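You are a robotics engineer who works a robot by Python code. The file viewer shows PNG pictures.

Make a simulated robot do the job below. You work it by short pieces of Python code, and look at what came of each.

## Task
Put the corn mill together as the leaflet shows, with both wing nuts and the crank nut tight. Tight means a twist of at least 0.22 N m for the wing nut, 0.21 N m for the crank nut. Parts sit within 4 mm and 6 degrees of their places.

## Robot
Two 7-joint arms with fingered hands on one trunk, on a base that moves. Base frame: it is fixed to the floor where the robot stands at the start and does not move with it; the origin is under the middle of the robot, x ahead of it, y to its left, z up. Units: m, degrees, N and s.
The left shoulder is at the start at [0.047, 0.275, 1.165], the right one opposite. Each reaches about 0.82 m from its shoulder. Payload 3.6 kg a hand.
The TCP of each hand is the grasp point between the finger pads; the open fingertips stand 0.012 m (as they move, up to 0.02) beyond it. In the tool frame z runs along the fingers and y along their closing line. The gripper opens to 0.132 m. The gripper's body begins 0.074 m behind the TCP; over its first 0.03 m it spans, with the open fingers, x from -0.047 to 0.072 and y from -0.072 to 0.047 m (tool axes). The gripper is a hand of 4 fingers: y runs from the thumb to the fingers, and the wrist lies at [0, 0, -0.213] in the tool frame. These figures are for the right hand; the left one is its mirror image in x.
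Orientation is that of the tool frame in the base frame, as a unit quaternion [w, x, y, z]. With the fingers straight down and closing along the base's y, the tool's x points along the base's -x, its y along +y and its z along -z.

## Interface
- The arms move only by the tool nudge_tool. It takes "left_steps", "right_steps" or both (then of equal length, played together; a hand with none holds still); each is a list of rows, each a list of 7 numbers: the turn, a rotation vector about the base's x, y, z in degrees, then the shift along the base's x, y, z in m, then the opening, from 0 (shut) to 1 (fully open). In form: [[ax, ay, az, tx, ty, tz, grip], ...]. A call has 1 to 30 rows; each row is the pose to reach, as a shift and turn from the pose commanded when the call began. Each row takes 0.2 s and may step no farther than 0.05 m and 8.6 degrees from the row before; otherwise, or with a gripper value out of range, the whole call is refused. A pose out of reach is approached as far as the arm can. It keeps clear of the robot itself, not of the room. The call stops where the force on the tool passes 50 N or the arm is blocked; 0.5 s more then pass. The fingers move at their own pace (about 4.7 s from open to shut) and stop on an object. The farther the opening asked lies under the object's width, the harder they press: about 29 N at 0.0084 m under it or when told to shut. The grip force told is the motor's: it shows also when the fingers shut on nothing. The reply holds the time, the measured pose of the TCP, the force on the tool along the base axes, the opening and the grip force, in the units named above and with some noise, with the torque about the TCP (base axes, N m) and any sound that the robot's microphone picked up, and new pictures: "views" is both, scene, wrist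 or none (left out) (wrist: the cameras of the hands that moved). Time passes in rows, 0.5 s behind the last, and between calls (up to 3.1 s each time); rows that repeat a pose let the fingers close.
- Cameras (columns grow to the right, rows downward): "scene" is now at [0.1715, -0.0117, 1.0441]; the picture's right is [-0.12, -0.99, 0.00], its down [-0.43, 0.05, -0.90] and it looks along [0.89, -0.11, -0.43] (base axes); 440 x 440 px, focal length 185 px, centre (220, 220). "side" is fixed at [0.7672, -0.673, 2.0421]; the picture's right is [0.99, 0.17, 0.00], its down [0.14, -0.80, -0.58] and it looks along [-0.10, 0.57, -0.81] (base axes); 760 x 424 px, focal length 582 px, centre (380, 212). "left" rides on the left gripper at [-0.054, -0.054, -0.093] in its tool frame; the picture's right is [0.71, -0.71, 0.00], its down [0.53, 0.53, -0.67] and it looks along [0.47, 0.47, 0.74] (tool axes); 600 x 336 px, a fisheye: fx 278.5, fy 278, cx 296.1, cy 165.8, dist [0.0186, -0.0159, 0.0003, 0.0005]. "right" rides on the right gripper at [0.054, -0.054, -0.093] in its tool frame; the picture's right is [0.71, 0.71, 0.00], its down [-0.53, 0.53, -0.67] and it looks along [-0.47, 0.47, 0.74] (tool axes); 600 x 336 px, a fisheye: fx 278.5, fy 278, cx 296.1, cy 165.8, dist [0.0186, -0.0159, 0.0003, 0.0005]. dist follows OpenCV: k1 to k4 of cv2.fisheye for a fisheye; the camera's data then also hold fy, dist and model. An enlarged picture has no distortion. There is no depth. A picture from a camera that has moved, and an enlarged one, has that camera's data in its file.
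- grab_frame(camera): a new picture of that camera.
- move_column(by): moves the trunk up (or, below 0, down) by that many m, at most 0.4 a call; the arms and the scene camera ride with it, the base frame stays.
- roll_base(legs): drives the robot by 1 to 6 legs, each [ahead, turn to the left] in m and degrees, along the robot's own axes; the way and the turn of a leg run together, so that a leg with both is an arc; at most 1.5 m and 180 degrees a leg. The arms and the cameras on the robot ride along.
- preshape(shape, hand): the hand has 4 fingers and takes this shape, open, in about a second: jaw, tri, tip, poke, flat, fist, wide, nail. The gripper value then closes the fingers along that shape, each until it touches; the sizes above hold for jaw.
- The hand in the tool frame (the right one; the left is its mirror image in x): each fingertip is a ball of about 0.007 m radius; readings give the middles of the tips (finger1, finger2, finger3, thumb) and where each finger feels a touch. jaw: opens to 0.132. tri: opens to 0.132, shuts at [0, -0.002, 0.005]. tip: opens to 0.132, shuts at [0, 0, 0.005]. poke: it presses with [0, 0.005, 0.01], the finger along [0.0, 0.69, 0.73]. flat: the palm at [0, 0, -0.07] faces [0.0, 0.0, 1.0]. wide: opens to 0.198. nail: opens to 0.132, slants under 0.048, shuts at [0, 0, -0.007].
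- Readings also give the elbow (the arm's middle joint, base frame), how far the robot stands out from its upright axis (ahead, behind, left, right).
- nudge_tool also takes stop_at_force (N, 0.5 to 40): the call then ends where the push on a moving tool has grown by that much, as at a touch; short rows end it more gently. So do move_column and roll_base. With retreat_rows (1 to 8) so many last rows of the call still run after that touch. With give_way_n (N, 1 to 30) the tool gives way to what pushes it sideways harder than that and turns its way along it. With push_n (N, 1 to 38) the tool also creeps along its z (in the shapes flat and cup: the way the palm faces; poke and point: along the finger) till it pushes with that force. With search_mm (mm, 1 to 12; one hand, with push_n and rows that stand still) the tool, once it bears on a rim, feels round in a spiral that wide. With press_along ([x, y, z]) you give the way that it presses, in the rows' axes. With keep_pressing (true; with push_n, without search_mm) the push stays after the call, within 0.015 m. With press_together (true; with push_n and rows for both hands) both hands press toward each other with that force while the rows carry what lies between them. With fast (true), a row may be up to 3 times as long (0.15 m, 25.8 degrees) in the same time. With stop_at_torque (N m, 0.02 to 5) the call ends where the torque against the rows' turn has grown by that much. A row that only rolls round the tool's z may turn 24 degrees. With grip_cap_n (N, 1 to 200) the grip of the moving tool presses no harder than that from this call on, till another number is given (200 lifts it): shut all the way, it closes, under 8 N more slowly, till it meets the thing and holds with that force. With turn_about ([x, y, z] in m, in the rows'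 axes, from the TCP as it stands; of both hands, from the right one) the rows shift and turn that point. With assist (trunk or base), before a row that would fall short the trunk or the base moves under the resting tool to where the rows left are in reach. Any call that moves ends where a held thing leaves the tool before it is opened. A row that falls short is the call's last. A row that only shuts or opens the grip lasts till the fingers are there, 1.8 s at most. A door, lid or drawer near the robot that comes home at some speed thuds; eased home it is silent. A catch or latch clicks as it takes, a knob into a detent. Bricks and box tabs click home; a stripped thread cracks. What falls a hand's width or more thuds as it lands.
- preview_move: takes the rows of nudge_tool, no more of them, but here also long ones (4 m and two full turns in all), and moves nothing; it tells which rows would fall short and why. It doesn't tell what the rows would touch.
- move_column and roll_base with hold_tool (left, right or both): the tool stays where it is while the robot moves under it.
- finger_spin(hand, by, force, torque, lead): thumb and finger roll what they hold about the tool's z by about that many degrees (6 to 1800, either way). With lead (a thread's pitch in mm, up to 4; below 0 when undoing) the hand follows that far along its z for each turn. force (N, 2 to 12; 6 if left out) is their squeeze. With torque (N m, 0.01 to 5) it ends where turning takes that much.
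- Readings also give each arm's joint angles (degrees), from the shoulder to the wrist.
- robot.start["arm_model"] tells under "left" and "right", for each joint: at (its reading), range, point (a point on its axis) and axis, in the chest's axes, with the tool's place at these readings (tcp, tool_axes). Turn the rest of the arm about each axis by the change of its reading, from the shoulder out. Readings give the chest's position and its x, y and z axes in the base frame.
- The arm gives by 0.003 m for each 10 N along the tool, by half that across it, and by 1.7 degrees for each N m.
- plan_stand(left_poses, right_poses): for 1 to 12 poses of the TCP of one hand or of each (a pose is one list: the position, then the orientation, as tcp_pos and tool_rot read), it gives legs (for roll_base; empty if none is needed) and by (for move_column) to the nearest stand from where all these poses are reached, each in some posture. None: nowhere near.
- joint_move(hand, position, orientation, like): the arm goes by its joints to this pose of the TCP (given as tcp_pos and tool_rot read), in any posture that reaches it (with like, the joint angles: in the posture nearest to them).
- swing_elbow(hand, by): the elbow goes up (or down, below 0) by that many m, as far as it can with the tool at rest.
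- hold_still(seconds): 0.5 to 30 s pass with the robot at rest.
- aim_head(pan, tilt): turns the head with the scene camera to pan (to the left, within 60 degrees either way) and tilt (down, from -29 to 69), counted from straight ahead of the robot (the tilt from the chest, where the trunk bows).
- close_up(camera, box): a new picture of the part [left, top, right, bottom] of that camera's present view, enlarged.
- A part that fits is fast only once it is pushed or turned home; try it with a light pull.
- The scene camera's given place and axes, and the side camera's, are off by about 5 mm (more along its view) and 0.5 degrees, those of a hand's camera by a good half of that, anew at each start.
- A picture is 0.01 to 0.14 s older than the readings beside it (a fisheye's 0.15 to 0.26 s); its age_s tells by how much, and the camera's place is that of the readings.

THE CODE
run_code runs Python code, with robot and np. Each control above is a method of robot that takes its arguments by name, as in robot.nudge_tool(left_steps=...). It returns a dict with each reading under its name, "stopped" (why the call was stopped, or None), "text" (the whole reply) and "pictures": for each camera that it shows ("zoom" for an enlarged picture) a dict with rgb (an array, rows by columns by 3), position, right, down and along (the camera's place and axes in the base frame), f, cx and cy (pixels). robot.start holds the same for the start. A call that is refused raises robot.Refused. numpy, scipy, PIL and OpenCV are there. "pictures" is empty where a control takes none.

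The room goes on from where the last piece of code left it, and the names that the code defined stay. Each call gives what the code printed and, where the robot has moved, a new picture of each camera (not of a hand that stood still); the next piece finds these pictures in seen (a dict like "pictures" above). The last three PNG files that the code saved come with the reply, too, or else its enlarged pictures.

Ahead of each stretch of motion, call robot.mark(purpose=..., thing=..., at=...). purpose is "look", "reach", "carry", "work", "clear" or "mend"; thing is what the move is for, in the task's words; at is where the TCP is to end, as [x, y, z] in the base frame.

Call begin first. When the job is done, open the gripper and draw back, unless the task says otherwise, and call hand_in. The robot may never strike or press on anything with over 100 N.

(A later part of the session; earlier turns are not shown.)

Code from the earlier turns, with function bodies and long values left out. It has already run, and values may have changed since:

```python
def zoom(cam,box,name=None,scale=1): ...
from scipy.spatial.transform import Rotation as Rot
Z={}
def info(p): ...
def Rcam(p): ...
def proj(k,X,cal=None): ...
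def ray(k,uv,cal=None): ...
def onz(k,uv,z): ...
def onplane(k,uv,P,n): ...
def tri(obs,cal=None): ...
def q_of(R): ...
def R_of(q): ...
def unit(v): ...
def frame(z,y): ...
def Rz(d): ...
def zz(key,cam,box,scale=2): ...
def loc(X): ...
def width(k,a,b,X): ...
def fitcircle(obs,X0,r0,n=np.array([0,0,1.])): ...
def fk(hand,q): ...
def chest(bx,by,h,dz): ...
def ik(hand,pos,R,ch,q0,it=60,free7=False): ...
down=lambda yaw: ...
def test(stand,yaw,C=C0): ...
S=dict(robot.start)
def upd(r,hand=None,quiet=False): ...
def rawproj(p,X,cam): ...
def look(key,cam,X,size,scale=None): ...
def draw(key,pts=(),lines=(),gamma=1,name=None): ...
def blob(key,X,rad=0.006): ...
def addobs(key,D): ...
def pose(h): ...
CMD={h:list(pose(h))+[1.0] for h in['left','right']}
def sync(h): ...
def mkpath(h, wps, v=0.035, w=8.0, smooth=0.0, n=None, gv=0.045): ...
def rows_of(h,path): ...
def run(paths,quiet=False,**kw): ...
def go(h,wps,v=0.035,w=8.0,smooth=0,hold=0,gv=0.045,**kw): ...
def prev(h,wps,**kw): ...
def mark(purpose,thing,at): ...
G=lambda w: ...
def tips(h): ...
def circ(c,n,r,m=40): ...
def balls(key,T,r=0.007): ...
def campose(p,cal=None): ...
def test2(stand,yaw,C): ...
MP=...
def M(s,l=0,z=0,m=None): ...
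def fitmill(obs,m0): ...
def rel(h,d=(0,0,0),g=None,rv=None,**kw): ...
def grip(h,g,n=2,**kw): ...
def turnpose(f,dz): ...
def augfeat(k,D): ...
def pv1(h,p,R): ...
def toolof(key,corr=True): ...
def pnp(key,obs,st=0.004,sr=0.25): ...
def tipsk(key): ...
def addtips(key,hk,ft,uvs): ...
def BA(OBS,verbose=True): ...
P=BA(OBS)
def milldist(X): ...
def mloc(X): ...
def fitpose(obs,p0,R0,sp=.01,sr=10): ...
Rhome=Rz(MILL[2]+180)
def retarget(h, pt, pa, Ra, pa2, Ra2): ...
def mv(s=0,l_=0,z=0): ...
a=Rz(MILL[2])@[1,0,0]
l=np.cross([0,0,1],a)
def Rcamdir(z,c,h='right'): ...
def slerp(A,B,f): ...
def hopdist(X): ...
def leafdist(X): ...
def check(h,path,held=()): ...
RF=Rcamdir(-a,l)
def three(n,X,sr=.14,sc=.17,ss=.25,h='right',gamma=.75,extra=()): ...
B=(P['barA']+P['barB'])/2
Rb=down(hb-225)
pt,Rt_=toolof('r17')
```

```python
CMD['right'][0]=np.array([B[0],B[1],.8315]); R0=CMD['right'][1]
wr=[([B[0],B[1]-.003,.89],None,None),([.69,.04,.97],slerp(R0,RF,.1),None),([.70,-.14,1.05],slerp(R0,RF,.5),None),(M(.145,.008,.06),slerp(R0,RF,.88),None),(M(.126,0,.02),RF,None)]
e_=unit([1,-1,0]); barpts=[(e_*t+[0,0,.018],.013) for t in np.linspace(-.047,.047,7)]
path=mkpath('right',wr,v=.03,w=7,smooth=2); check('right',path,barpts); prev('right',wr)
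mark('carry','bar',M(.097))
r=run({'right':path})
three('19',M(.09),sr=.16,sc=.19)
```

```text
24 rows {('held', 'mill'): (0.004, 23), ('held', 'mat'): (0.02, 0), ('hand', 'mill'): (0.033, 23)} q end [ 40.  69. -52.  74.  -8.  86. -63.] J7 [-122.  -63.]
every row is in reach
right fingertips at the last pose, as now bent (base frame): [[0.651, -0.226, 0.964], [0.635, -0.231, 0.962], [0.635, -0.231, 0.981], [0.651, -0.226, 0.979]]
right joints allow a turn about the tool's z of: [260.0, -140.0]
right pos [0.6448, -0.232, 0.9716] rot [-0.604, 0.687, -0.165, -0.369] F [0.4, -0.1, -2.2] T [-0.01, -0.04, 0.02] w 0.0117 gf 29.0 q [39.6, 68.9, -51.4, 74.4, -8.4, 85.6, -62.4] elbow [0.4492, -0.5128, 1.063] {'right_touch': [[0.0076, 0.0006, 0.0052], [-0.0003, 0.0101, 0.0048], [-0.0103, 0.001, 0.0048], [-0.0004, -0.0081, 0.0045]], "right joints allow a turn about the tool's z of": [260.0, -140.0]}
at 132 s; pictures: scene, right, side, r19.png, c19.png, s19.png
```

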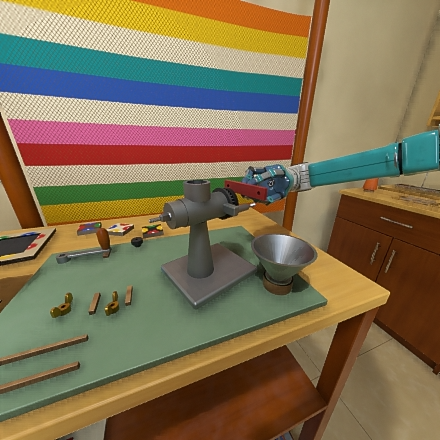

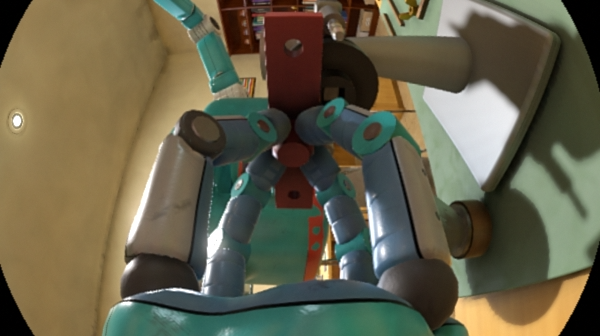

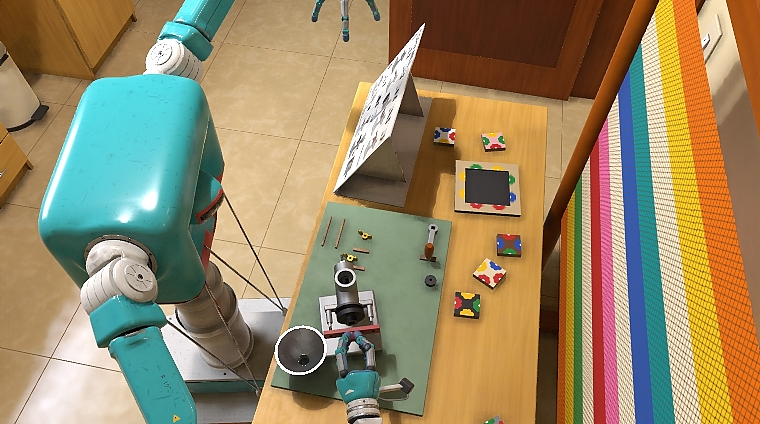

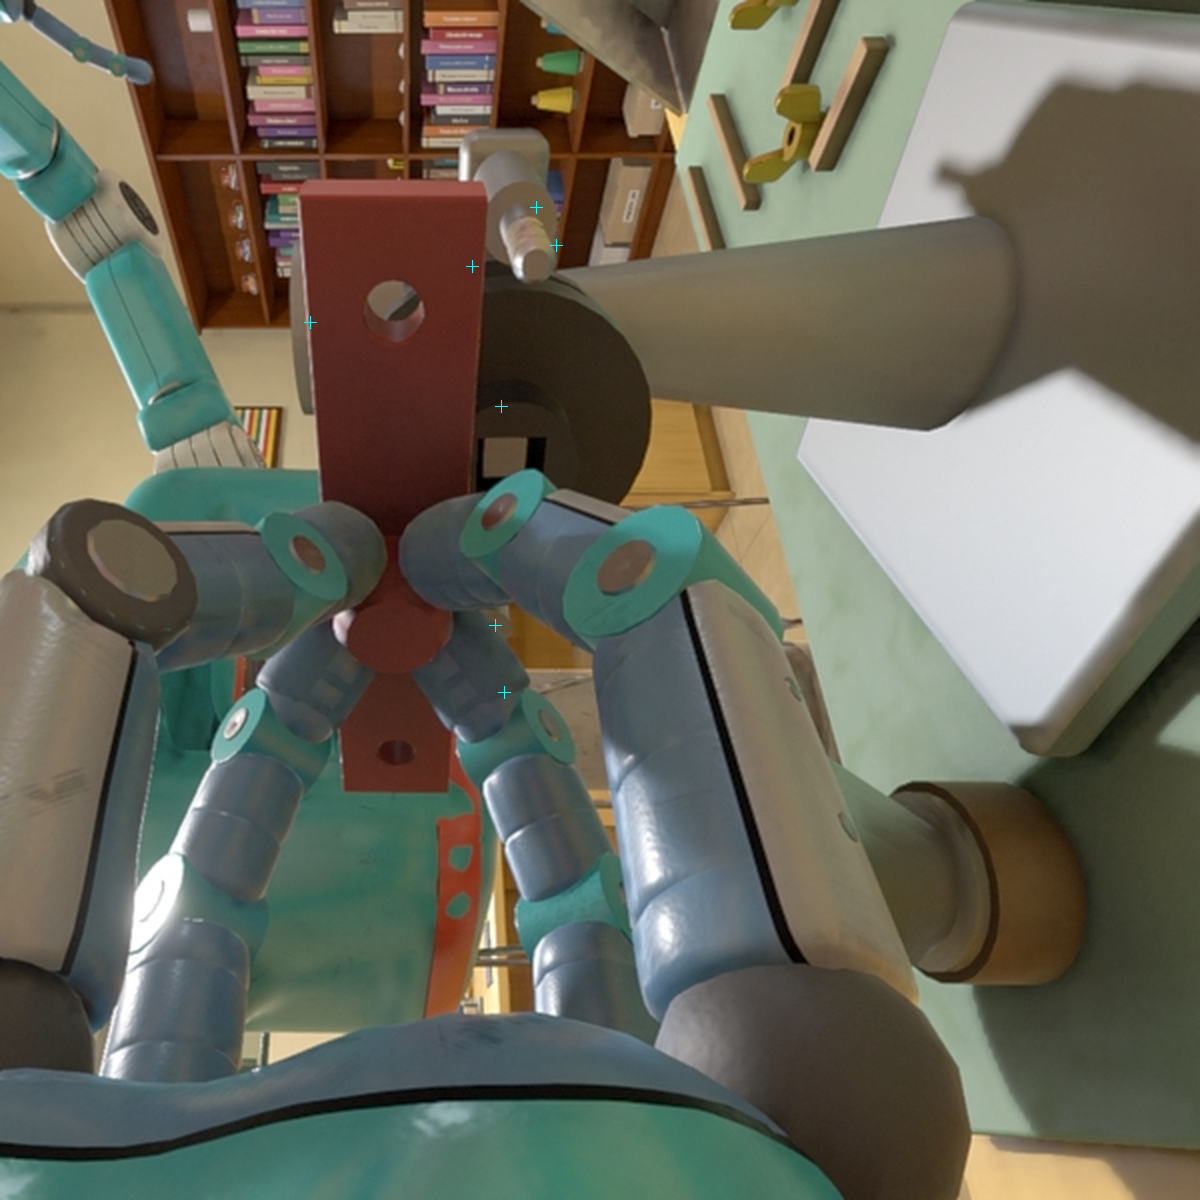

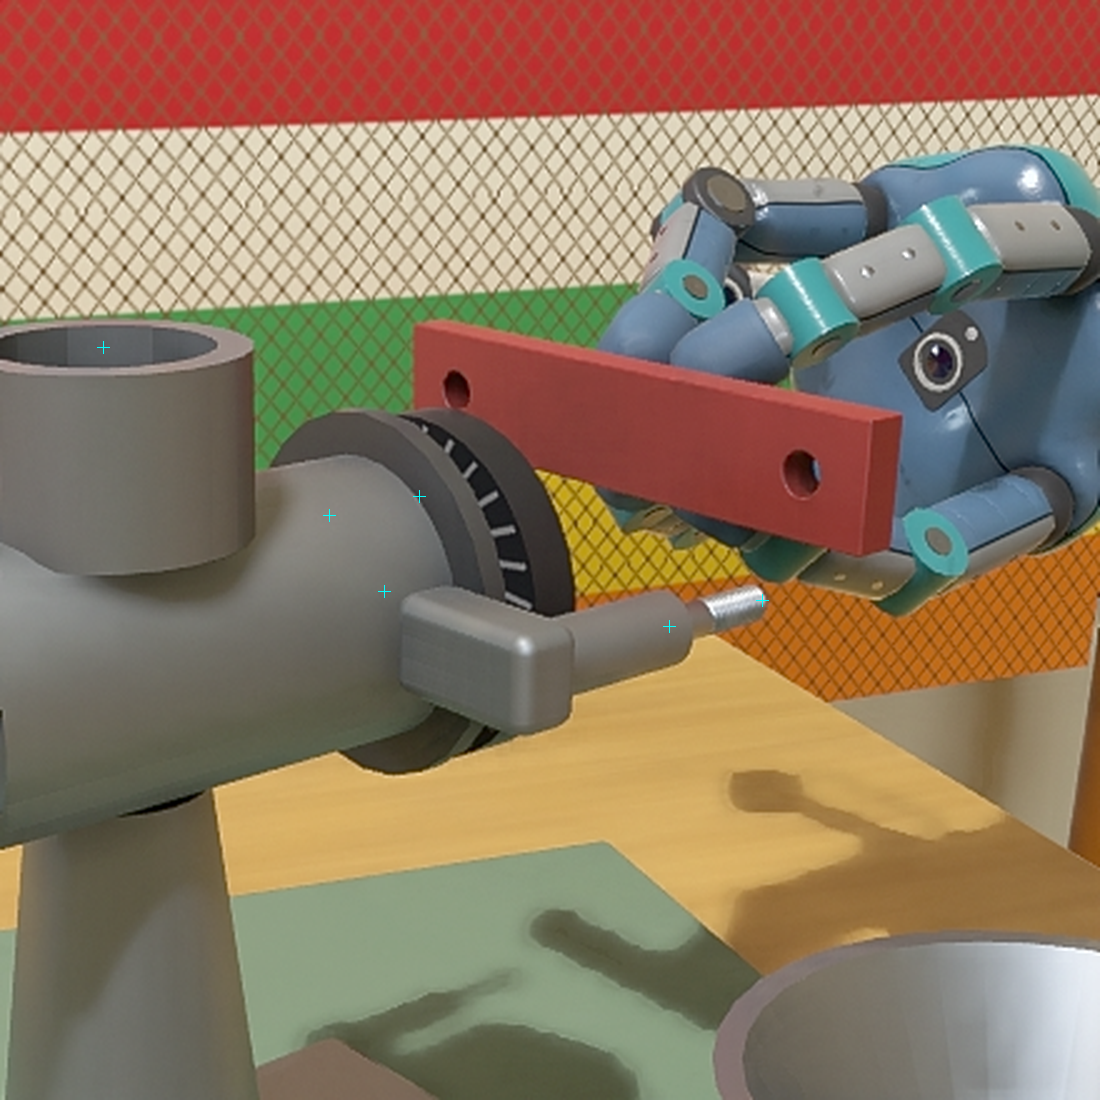

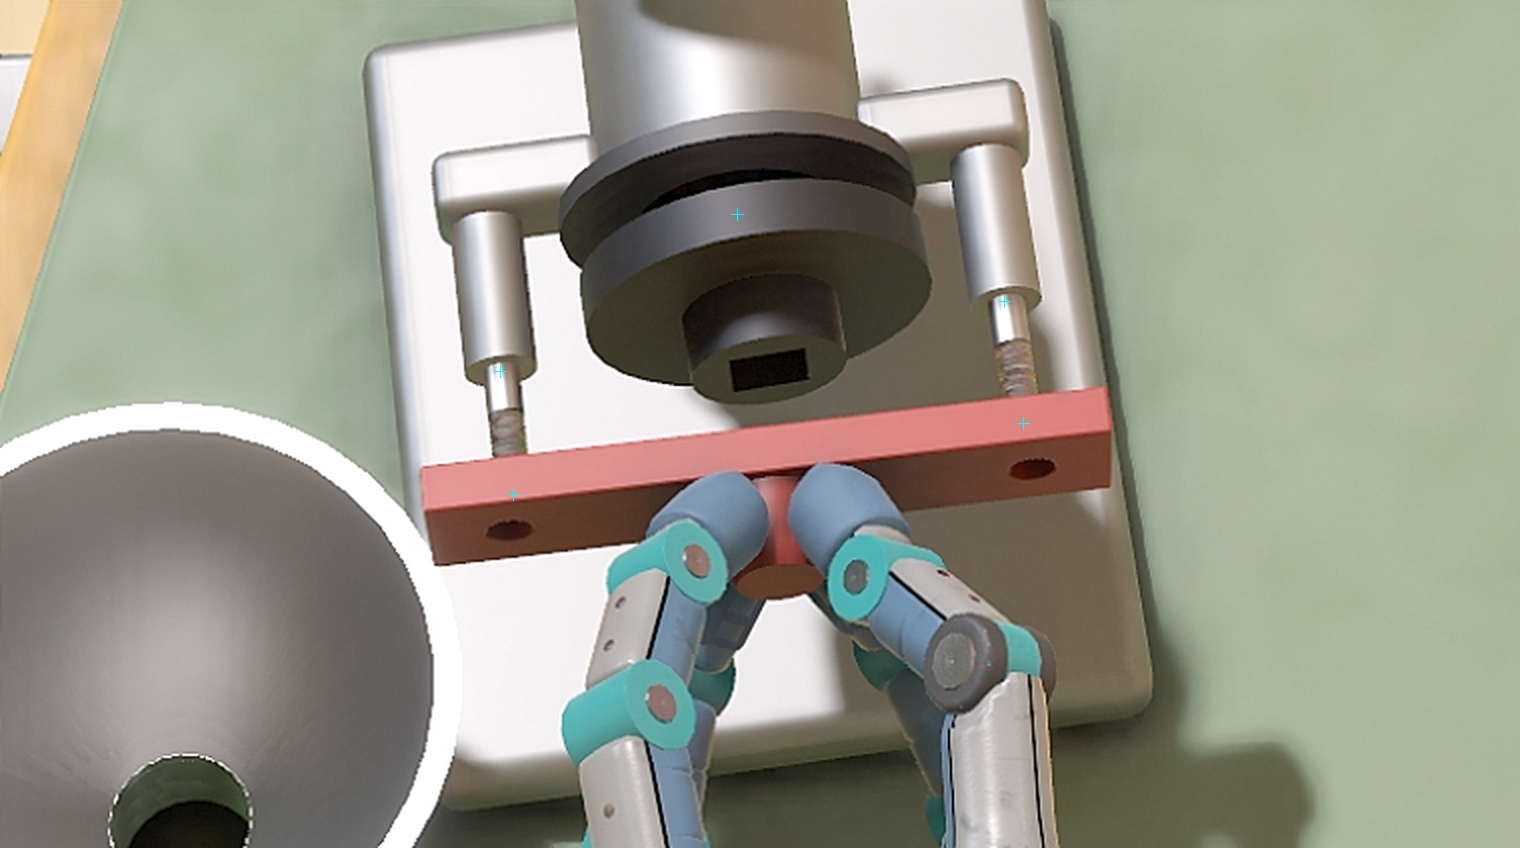

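```python
pnp('r19',[(M(*MP['studL']),(534,264)),(M(*MP['postL']),(521,222)),(P['w2'],(792,134))],st=.003,sr=.15)
t=.008; hl=.0548
obs=[('c19',(0,-.042,0),(456,389)),('c19',(0,.042,0),(801,474)),('c19',(0,-hl,.011),(414,326)),('c19',(0,hl,.011),(873,421)),('c19',(0,hl,-.011),(863,557)),
('s19',(-t,.042,0),(509,530)),('s19',(-t,-.042,0),(1033,468)),('s19',(0,hl,.011),(421,467)),('s19',(0,-hl,.011),(1107,387)),('s19',(-t,hl,.011),(424,510)),('s19',(-t,-hl,.011),(1112,430)),('s19',(-t,hl,-.011),(436,566)),('s19',(-t,-hl,-.011),(1110,486)),
('r19',(-t,-.042,0),(394,311)),('r19',(-t,.042,0),(395,752))]
pb,Rb_=fitpose(obs,M(.104,0,.02),Rhome,sr=3); pt,Rt_=toolof('r19'); print('bar',mloc(pb),np.degrees(Rot.from_matrix(Rhome.T@Rb_).as_rotvec()),'tool',mloc(pt))
```

```text
pnp r19 [ 2.   1.3 -2.6] [-0.07  0.05  0.14] res [ 0.3 -0.3 -0.3  0.   0.1  0.2]
fit res [ 0.1  0.3  0.2  0.  -0.  -0.7 -0.  -0.3 -0.5  0.2  0.2 -0.1 -0.2  0.
  0.1 -0.5 -0.3 -0.4  0.2  0.1 -0.1  0.1 -0.2  0.1  0.   0.2  0.1 -0.5
  0.1  0.6]
bar [103.8  -0.6  19.6] [ 0.3421 -0.0982 -1.3154] tool [123.6  -0.3  19.8]
at 132 s; pictures: none, as the robot has not moved
```

```python
CMD['right'][0]=pt.copy()
W={k:retarget('right',pt,pb,Rb_,M(*v),Rhome) for k,v in dict(a=(.09,0,.0175),b=(.0742,0,.0175),c=(.101,0,.017),d=(.101,0,0),e=(.073,0,0)).items()}
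mark('mend','grinding disc',W['b'][0])
r=go('right',[W['a'],W['b']],v=.005,stop_at_force=5)
look('s20','side',M(.06),.25); draw('s20',gamma=.7)
if r['stopped']: CMD['right'][:2]=[W['b'][0]+mv(.5),W['b'][1]]
mark('carry','bar',W['e'][0])
r=go('right',[W['c'],W['d']],v=.009)
three('21',M(.09),sr=.14,sc=.19)
```

```text
right joints allow a turn about the tool's z of: [270.0, -150.0]
right pos [0.6377, -0.204, 0.9701] rot [-0.602, 0.69, -0.154, -0.372] F [-0.5, 0.6, -1.7] T [-0.02, -0.06, -0.01] w 0.0117 gf 28.7 q [39.9, 67.4, -51.4, 78.4, -9.6, 81.6, -62.1] elbow [0.4499, -0.5109, 1.0583] {'right_touch': [[0.0076, 0.0, 0.0053], [0.0006, 0.01, 0.0048], [-0.0097, 0.0013, 0.0052], [-0.0006, -0.0077, 0.0056]], "right joints allow a turn about the tool's z of": [270.0, -150.0]}
right joints allow a turn about the tool's z of: [270.0, -140.0]
right pos [0.6457, -0.2303, 0.9534] rot [-0.602, 0.69, -0.155, -0.371] F [0.6, -0.4, -1.7] T [-0.03, 0.02, 0.02] w 0.0117 gf 29.0 q [40.1, 66.3, -53.3, 71.0, -9.5, 87.6, -65.0] elbow [0.4535, -0.5057, 1.0523] {'right_touch': [[0.0086, 0.0018, 0.005], [-0.0007, 0.0109, 0.0053], [-0.0097, 0.0016, 0.0056], [-0.0015, -0.0088, 0.0047]], "right joints allow a turn about the tool's z of": [270.0, -140.0]}
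at 135 s; pictures: scene, right, side, r21.png, c21.png, s21.png
```

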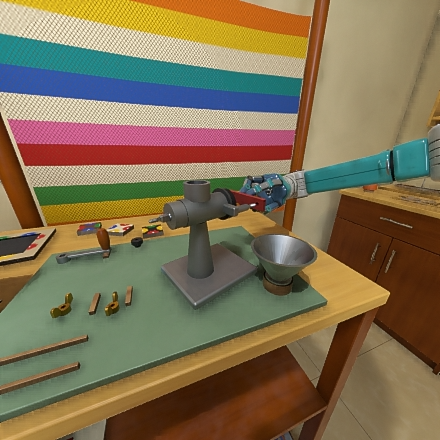

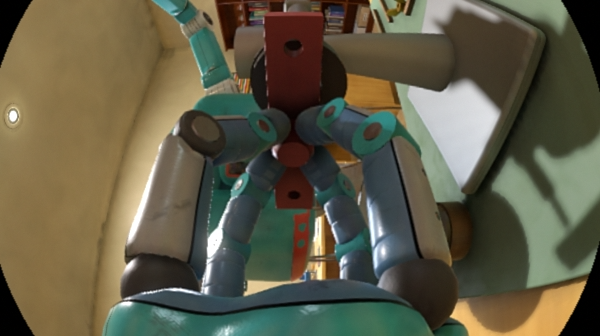

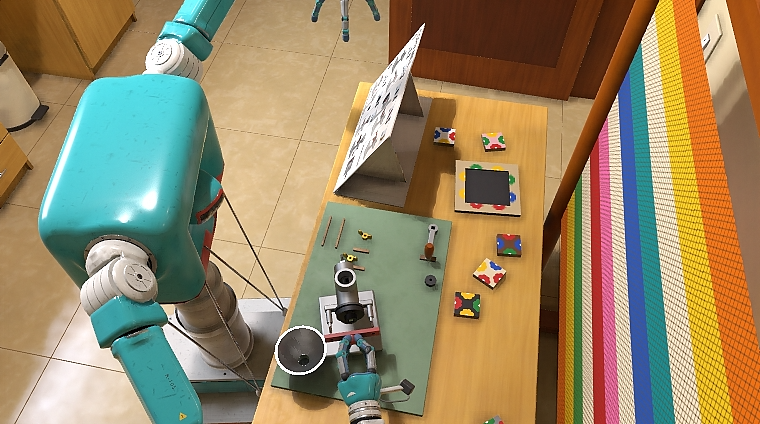

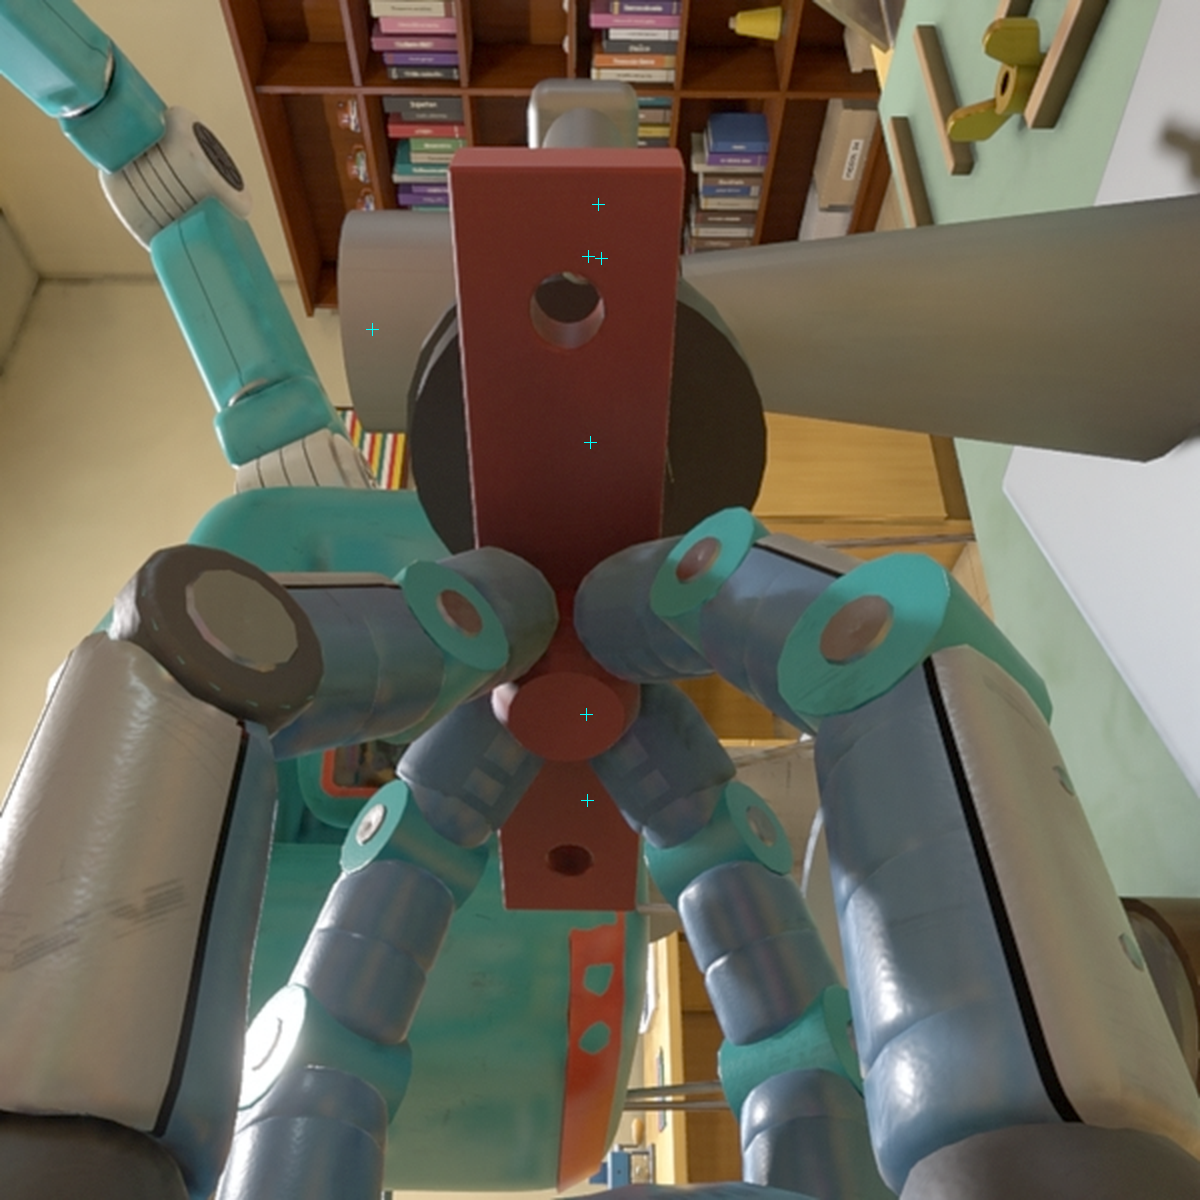

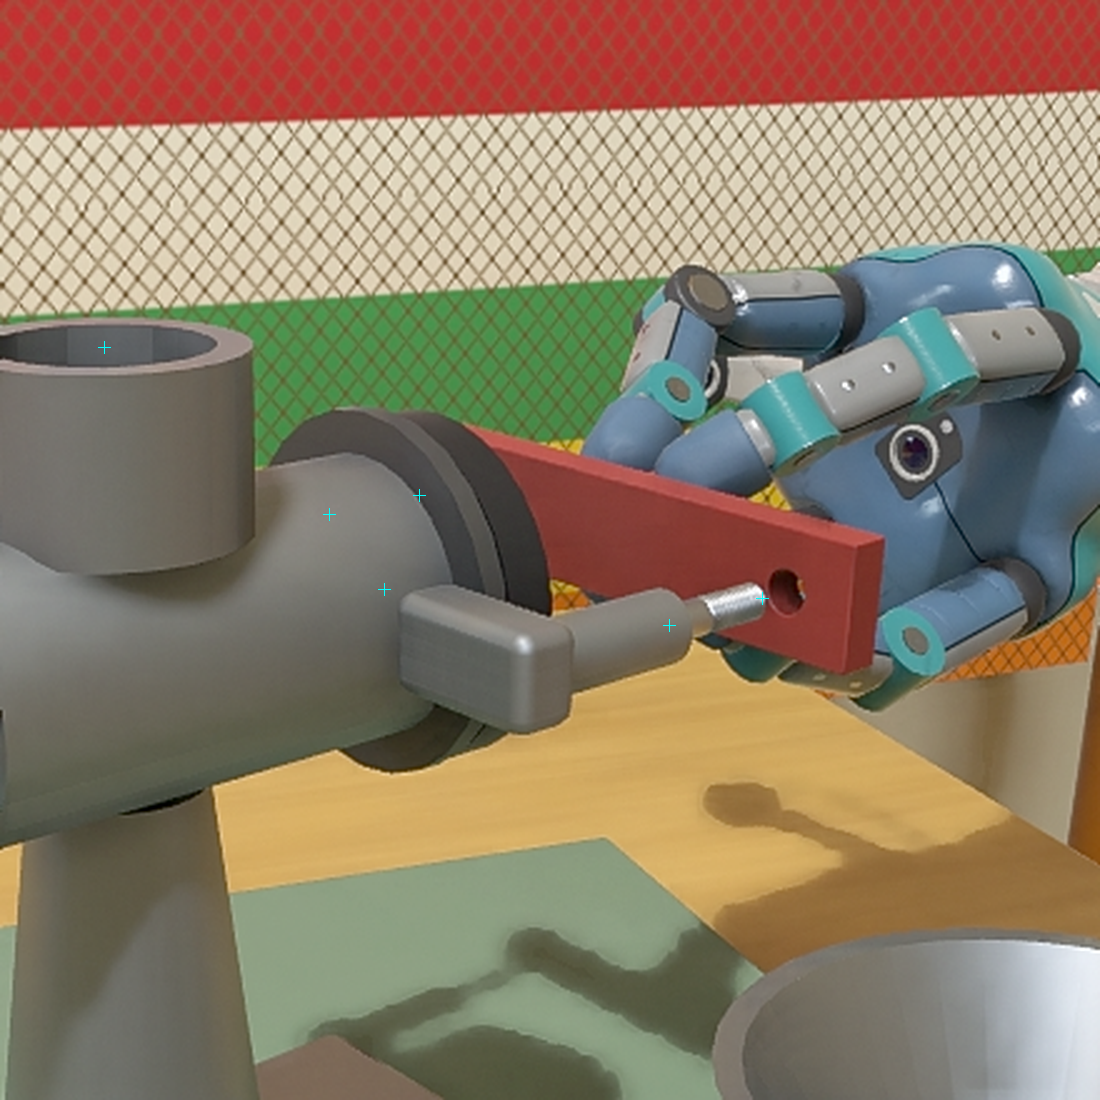

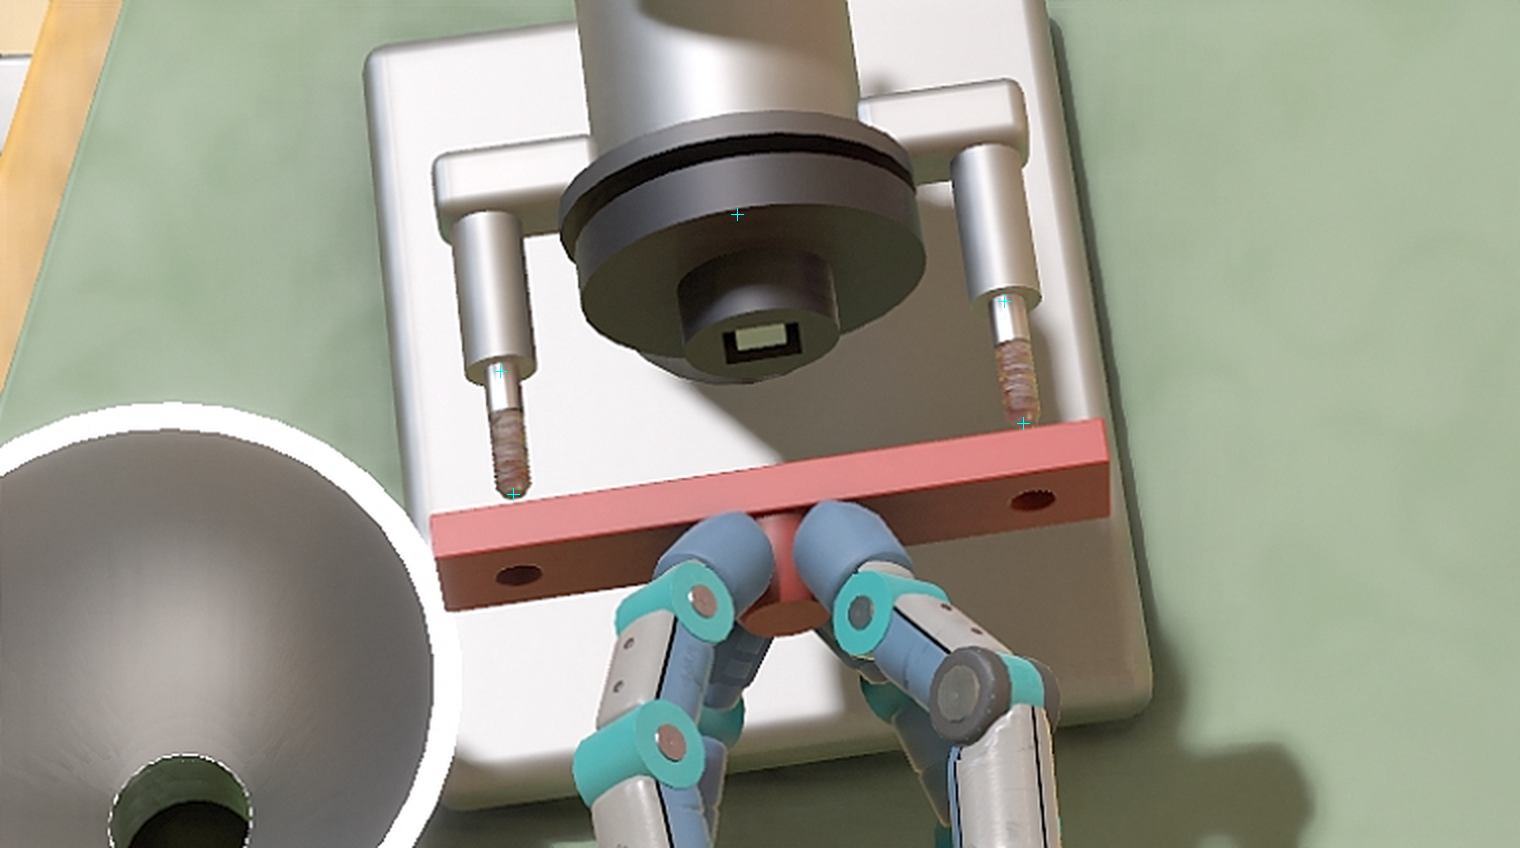

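```python
pnp('r21',[(P['w2'],(1003,88)),(M(.047,.048),(581,109))],st=.003,sr=.15)
obs=[('c21',(0,.042,0),(786,592)),('c21',(0,hl,.011),(855,545)),('c21',(0,hl,-.011),(845,674)),('c21',(-t,hl,.011),(884,538)),
('s21',(-t,.042,0),(519,574)),('s21',(-t,-.042,0),(1033,500)),('s21',(0,hl,.011),(431,515)),('s21',(0,-hl,.011),(1103,419)),('s21',(-t,hl,.011),(435,557)),('s21',(-t,-hl,.011),(1109,461)),('s21',(-t,hl,-.011),(447,611)),('s21',(-t,-hl,-.011),(1109,517)),
('r21',(-t,-.042,0),(567,310)),('r21',(-t,.042,0),(569,860))]
pb,Rb_=fitpose(obs,M(.101),Rhome,sr=3); pt,Rt_=toolof('r21'); e=mloc(pb); er=np.degrees(Rot.from_matrix(Rhome.T@Rb_).as_rotvec()); print('bar',e,er,'tool',mloc(pt))
if np.abs(e[1:]).max()<2.5 and np.abs(er).max()<2:
    CMD['right'][0]=pt.copy()
    wp=[retarget('right',pt,pb,Rb_,M(s),Rhome) for s in(.0995,.0722)]
    mark('work','bar',wp[-1][0])
    r=go('right',wp,v=.004,stop_at_force=6)
    three('22',M(.08),sr=.14,sc=.19)
```

```text
pnp r21 [ 1.  -1.1 -2.2] [-0.05 -0.03 -0.01] res [ 0.1  0.  -0.   0. ]
fit res [ 0.3 -0.   0.4 -0.  -0.2  0.4  0.9 -0.4  0.1 -0.2 -0.   0.1 -0.  -0.7
 -0.1 -0.4  0.  -0.1  0.1  0.1 -0.   0.   0.3  0.1  0.  -0.1  0.4  0. ]
bar [102.2  -0.4   0.7] [-0.6952  0.3299 -0.3609] tool [123.2   0.9   1.1]
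right joints allow a turn about the tool's z of: [270.0, -140.0] | stopped in row 8 (right hand): the force on the tool changed by as much as was asked; the commanded pose now lies on the row's line, as far along as the tool got
right pos [0.6402, -0.211, 0.9517] rot [-0.599, 0.688, -0.156, -0.379] F [0.3, -2.2, -1.1] T [-0.02, 0.0, -0.09] w 0.0117 gf 29.0 q [40.0, 65.6, -53.3, 74.2, -9.9, 84.4, -63.7] elbow [0.454, -0.5018, 1.0504] {'right_touch': [[0.0076, 0.001, 0.0048], [-0.0013, 0.0098, 0.0049], [-0.01, 0.0014, 0.0052], [0.0004, -0.0082, 0.0057]], "right joints allow a turn about the tool's z of": [270.0, -140.0]}
STOPPED: stopped in row 8 (right hand): the force on the tool changed by as much as was asked; the commanded pose now lies on the row's line, as far along as the tool got
at 137 s; pictures: scene, right, side, r22.png, c22.png, s22.png
```

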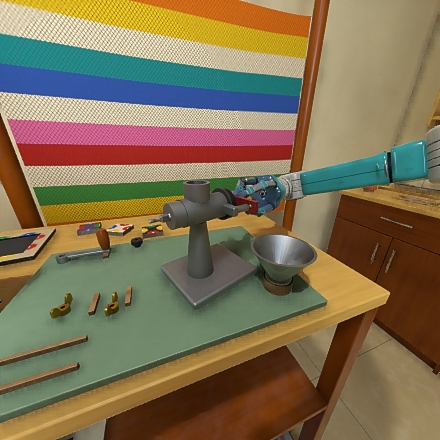

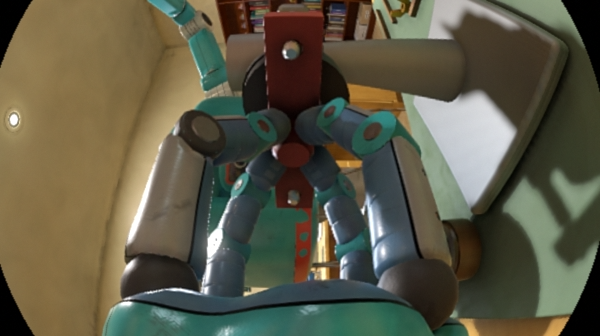

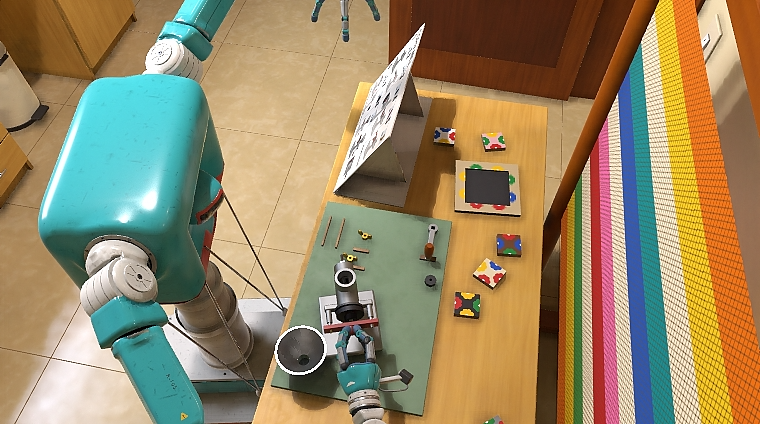

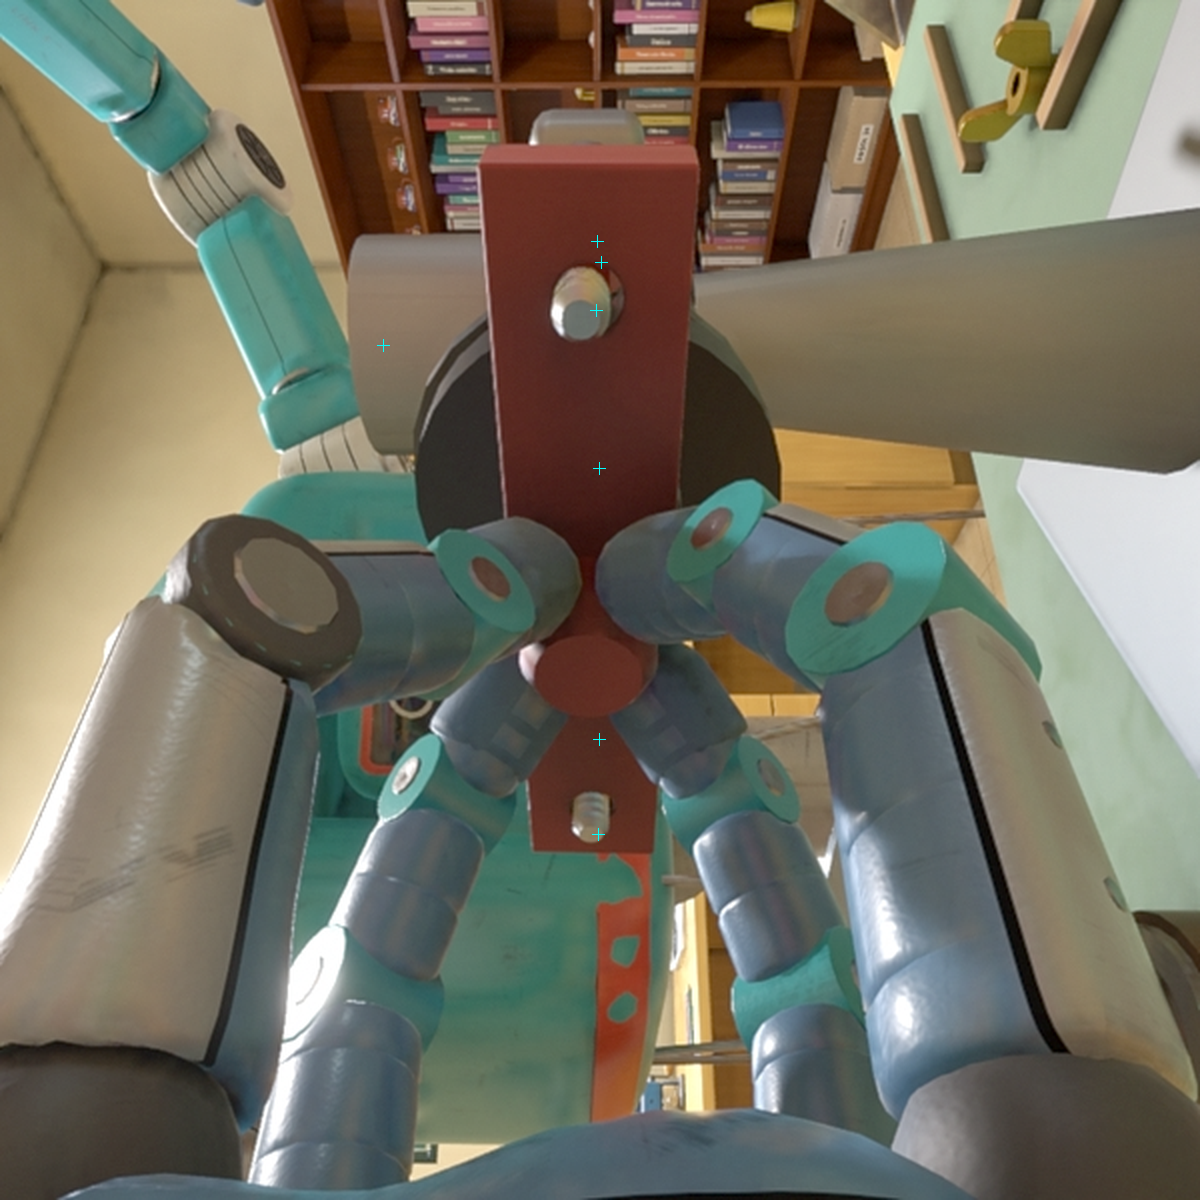

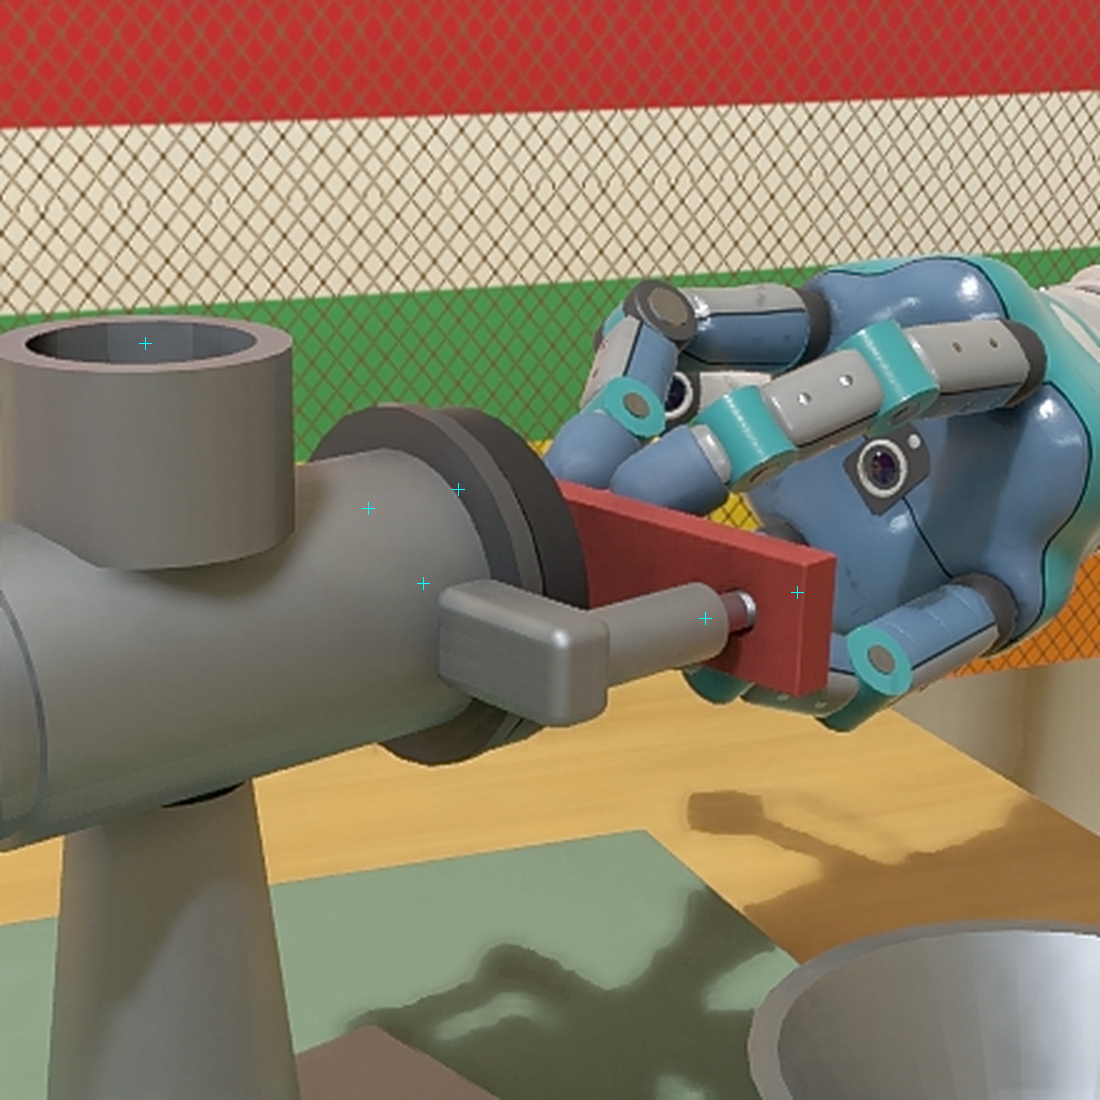

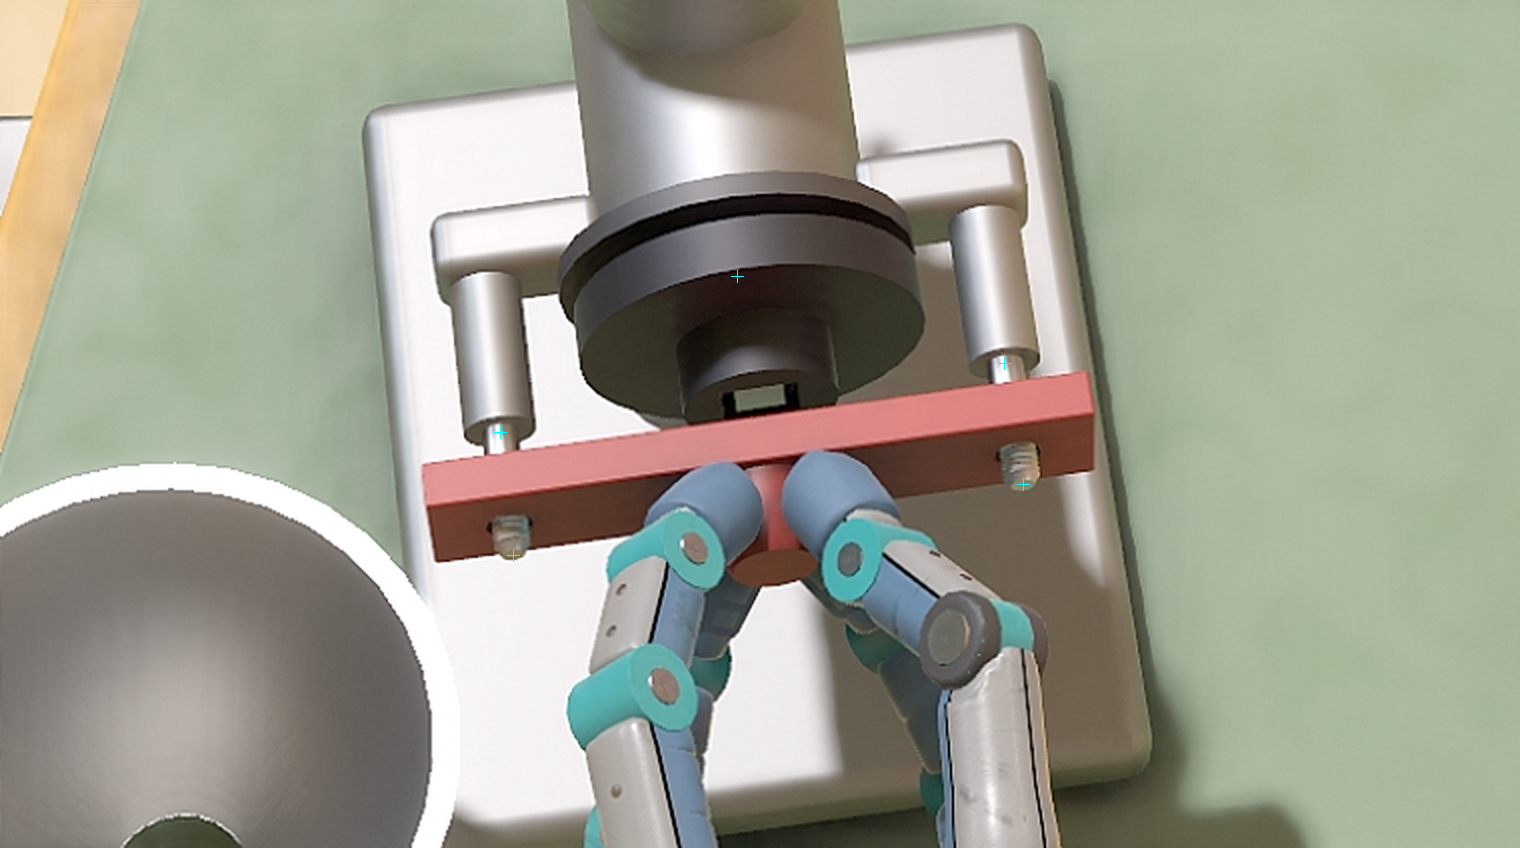

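```python
three('70',M(.085,0,0),sr=.15,sc=.17,ss=.22)
print(a,l, mloc(CMD['right'][0]))
print(np.degrees(Rot.from_matrix(CMD['right'][1]@RF.T).as_rotvec()), np.degrees(Rot.from_matrix(wp[-1][1]@RF.T).as_rotvec()))
```

```text
[ 0.309  -0.9511  0.    ] [ 0.9511  0.309  -0.    ] [103.5   1.5   1.6]
[0.2268 0.1805 1.5472] [0.1203 0.4064 1.6758]
at 137 s; pictures: r70.png, c70.png, s70.png
```

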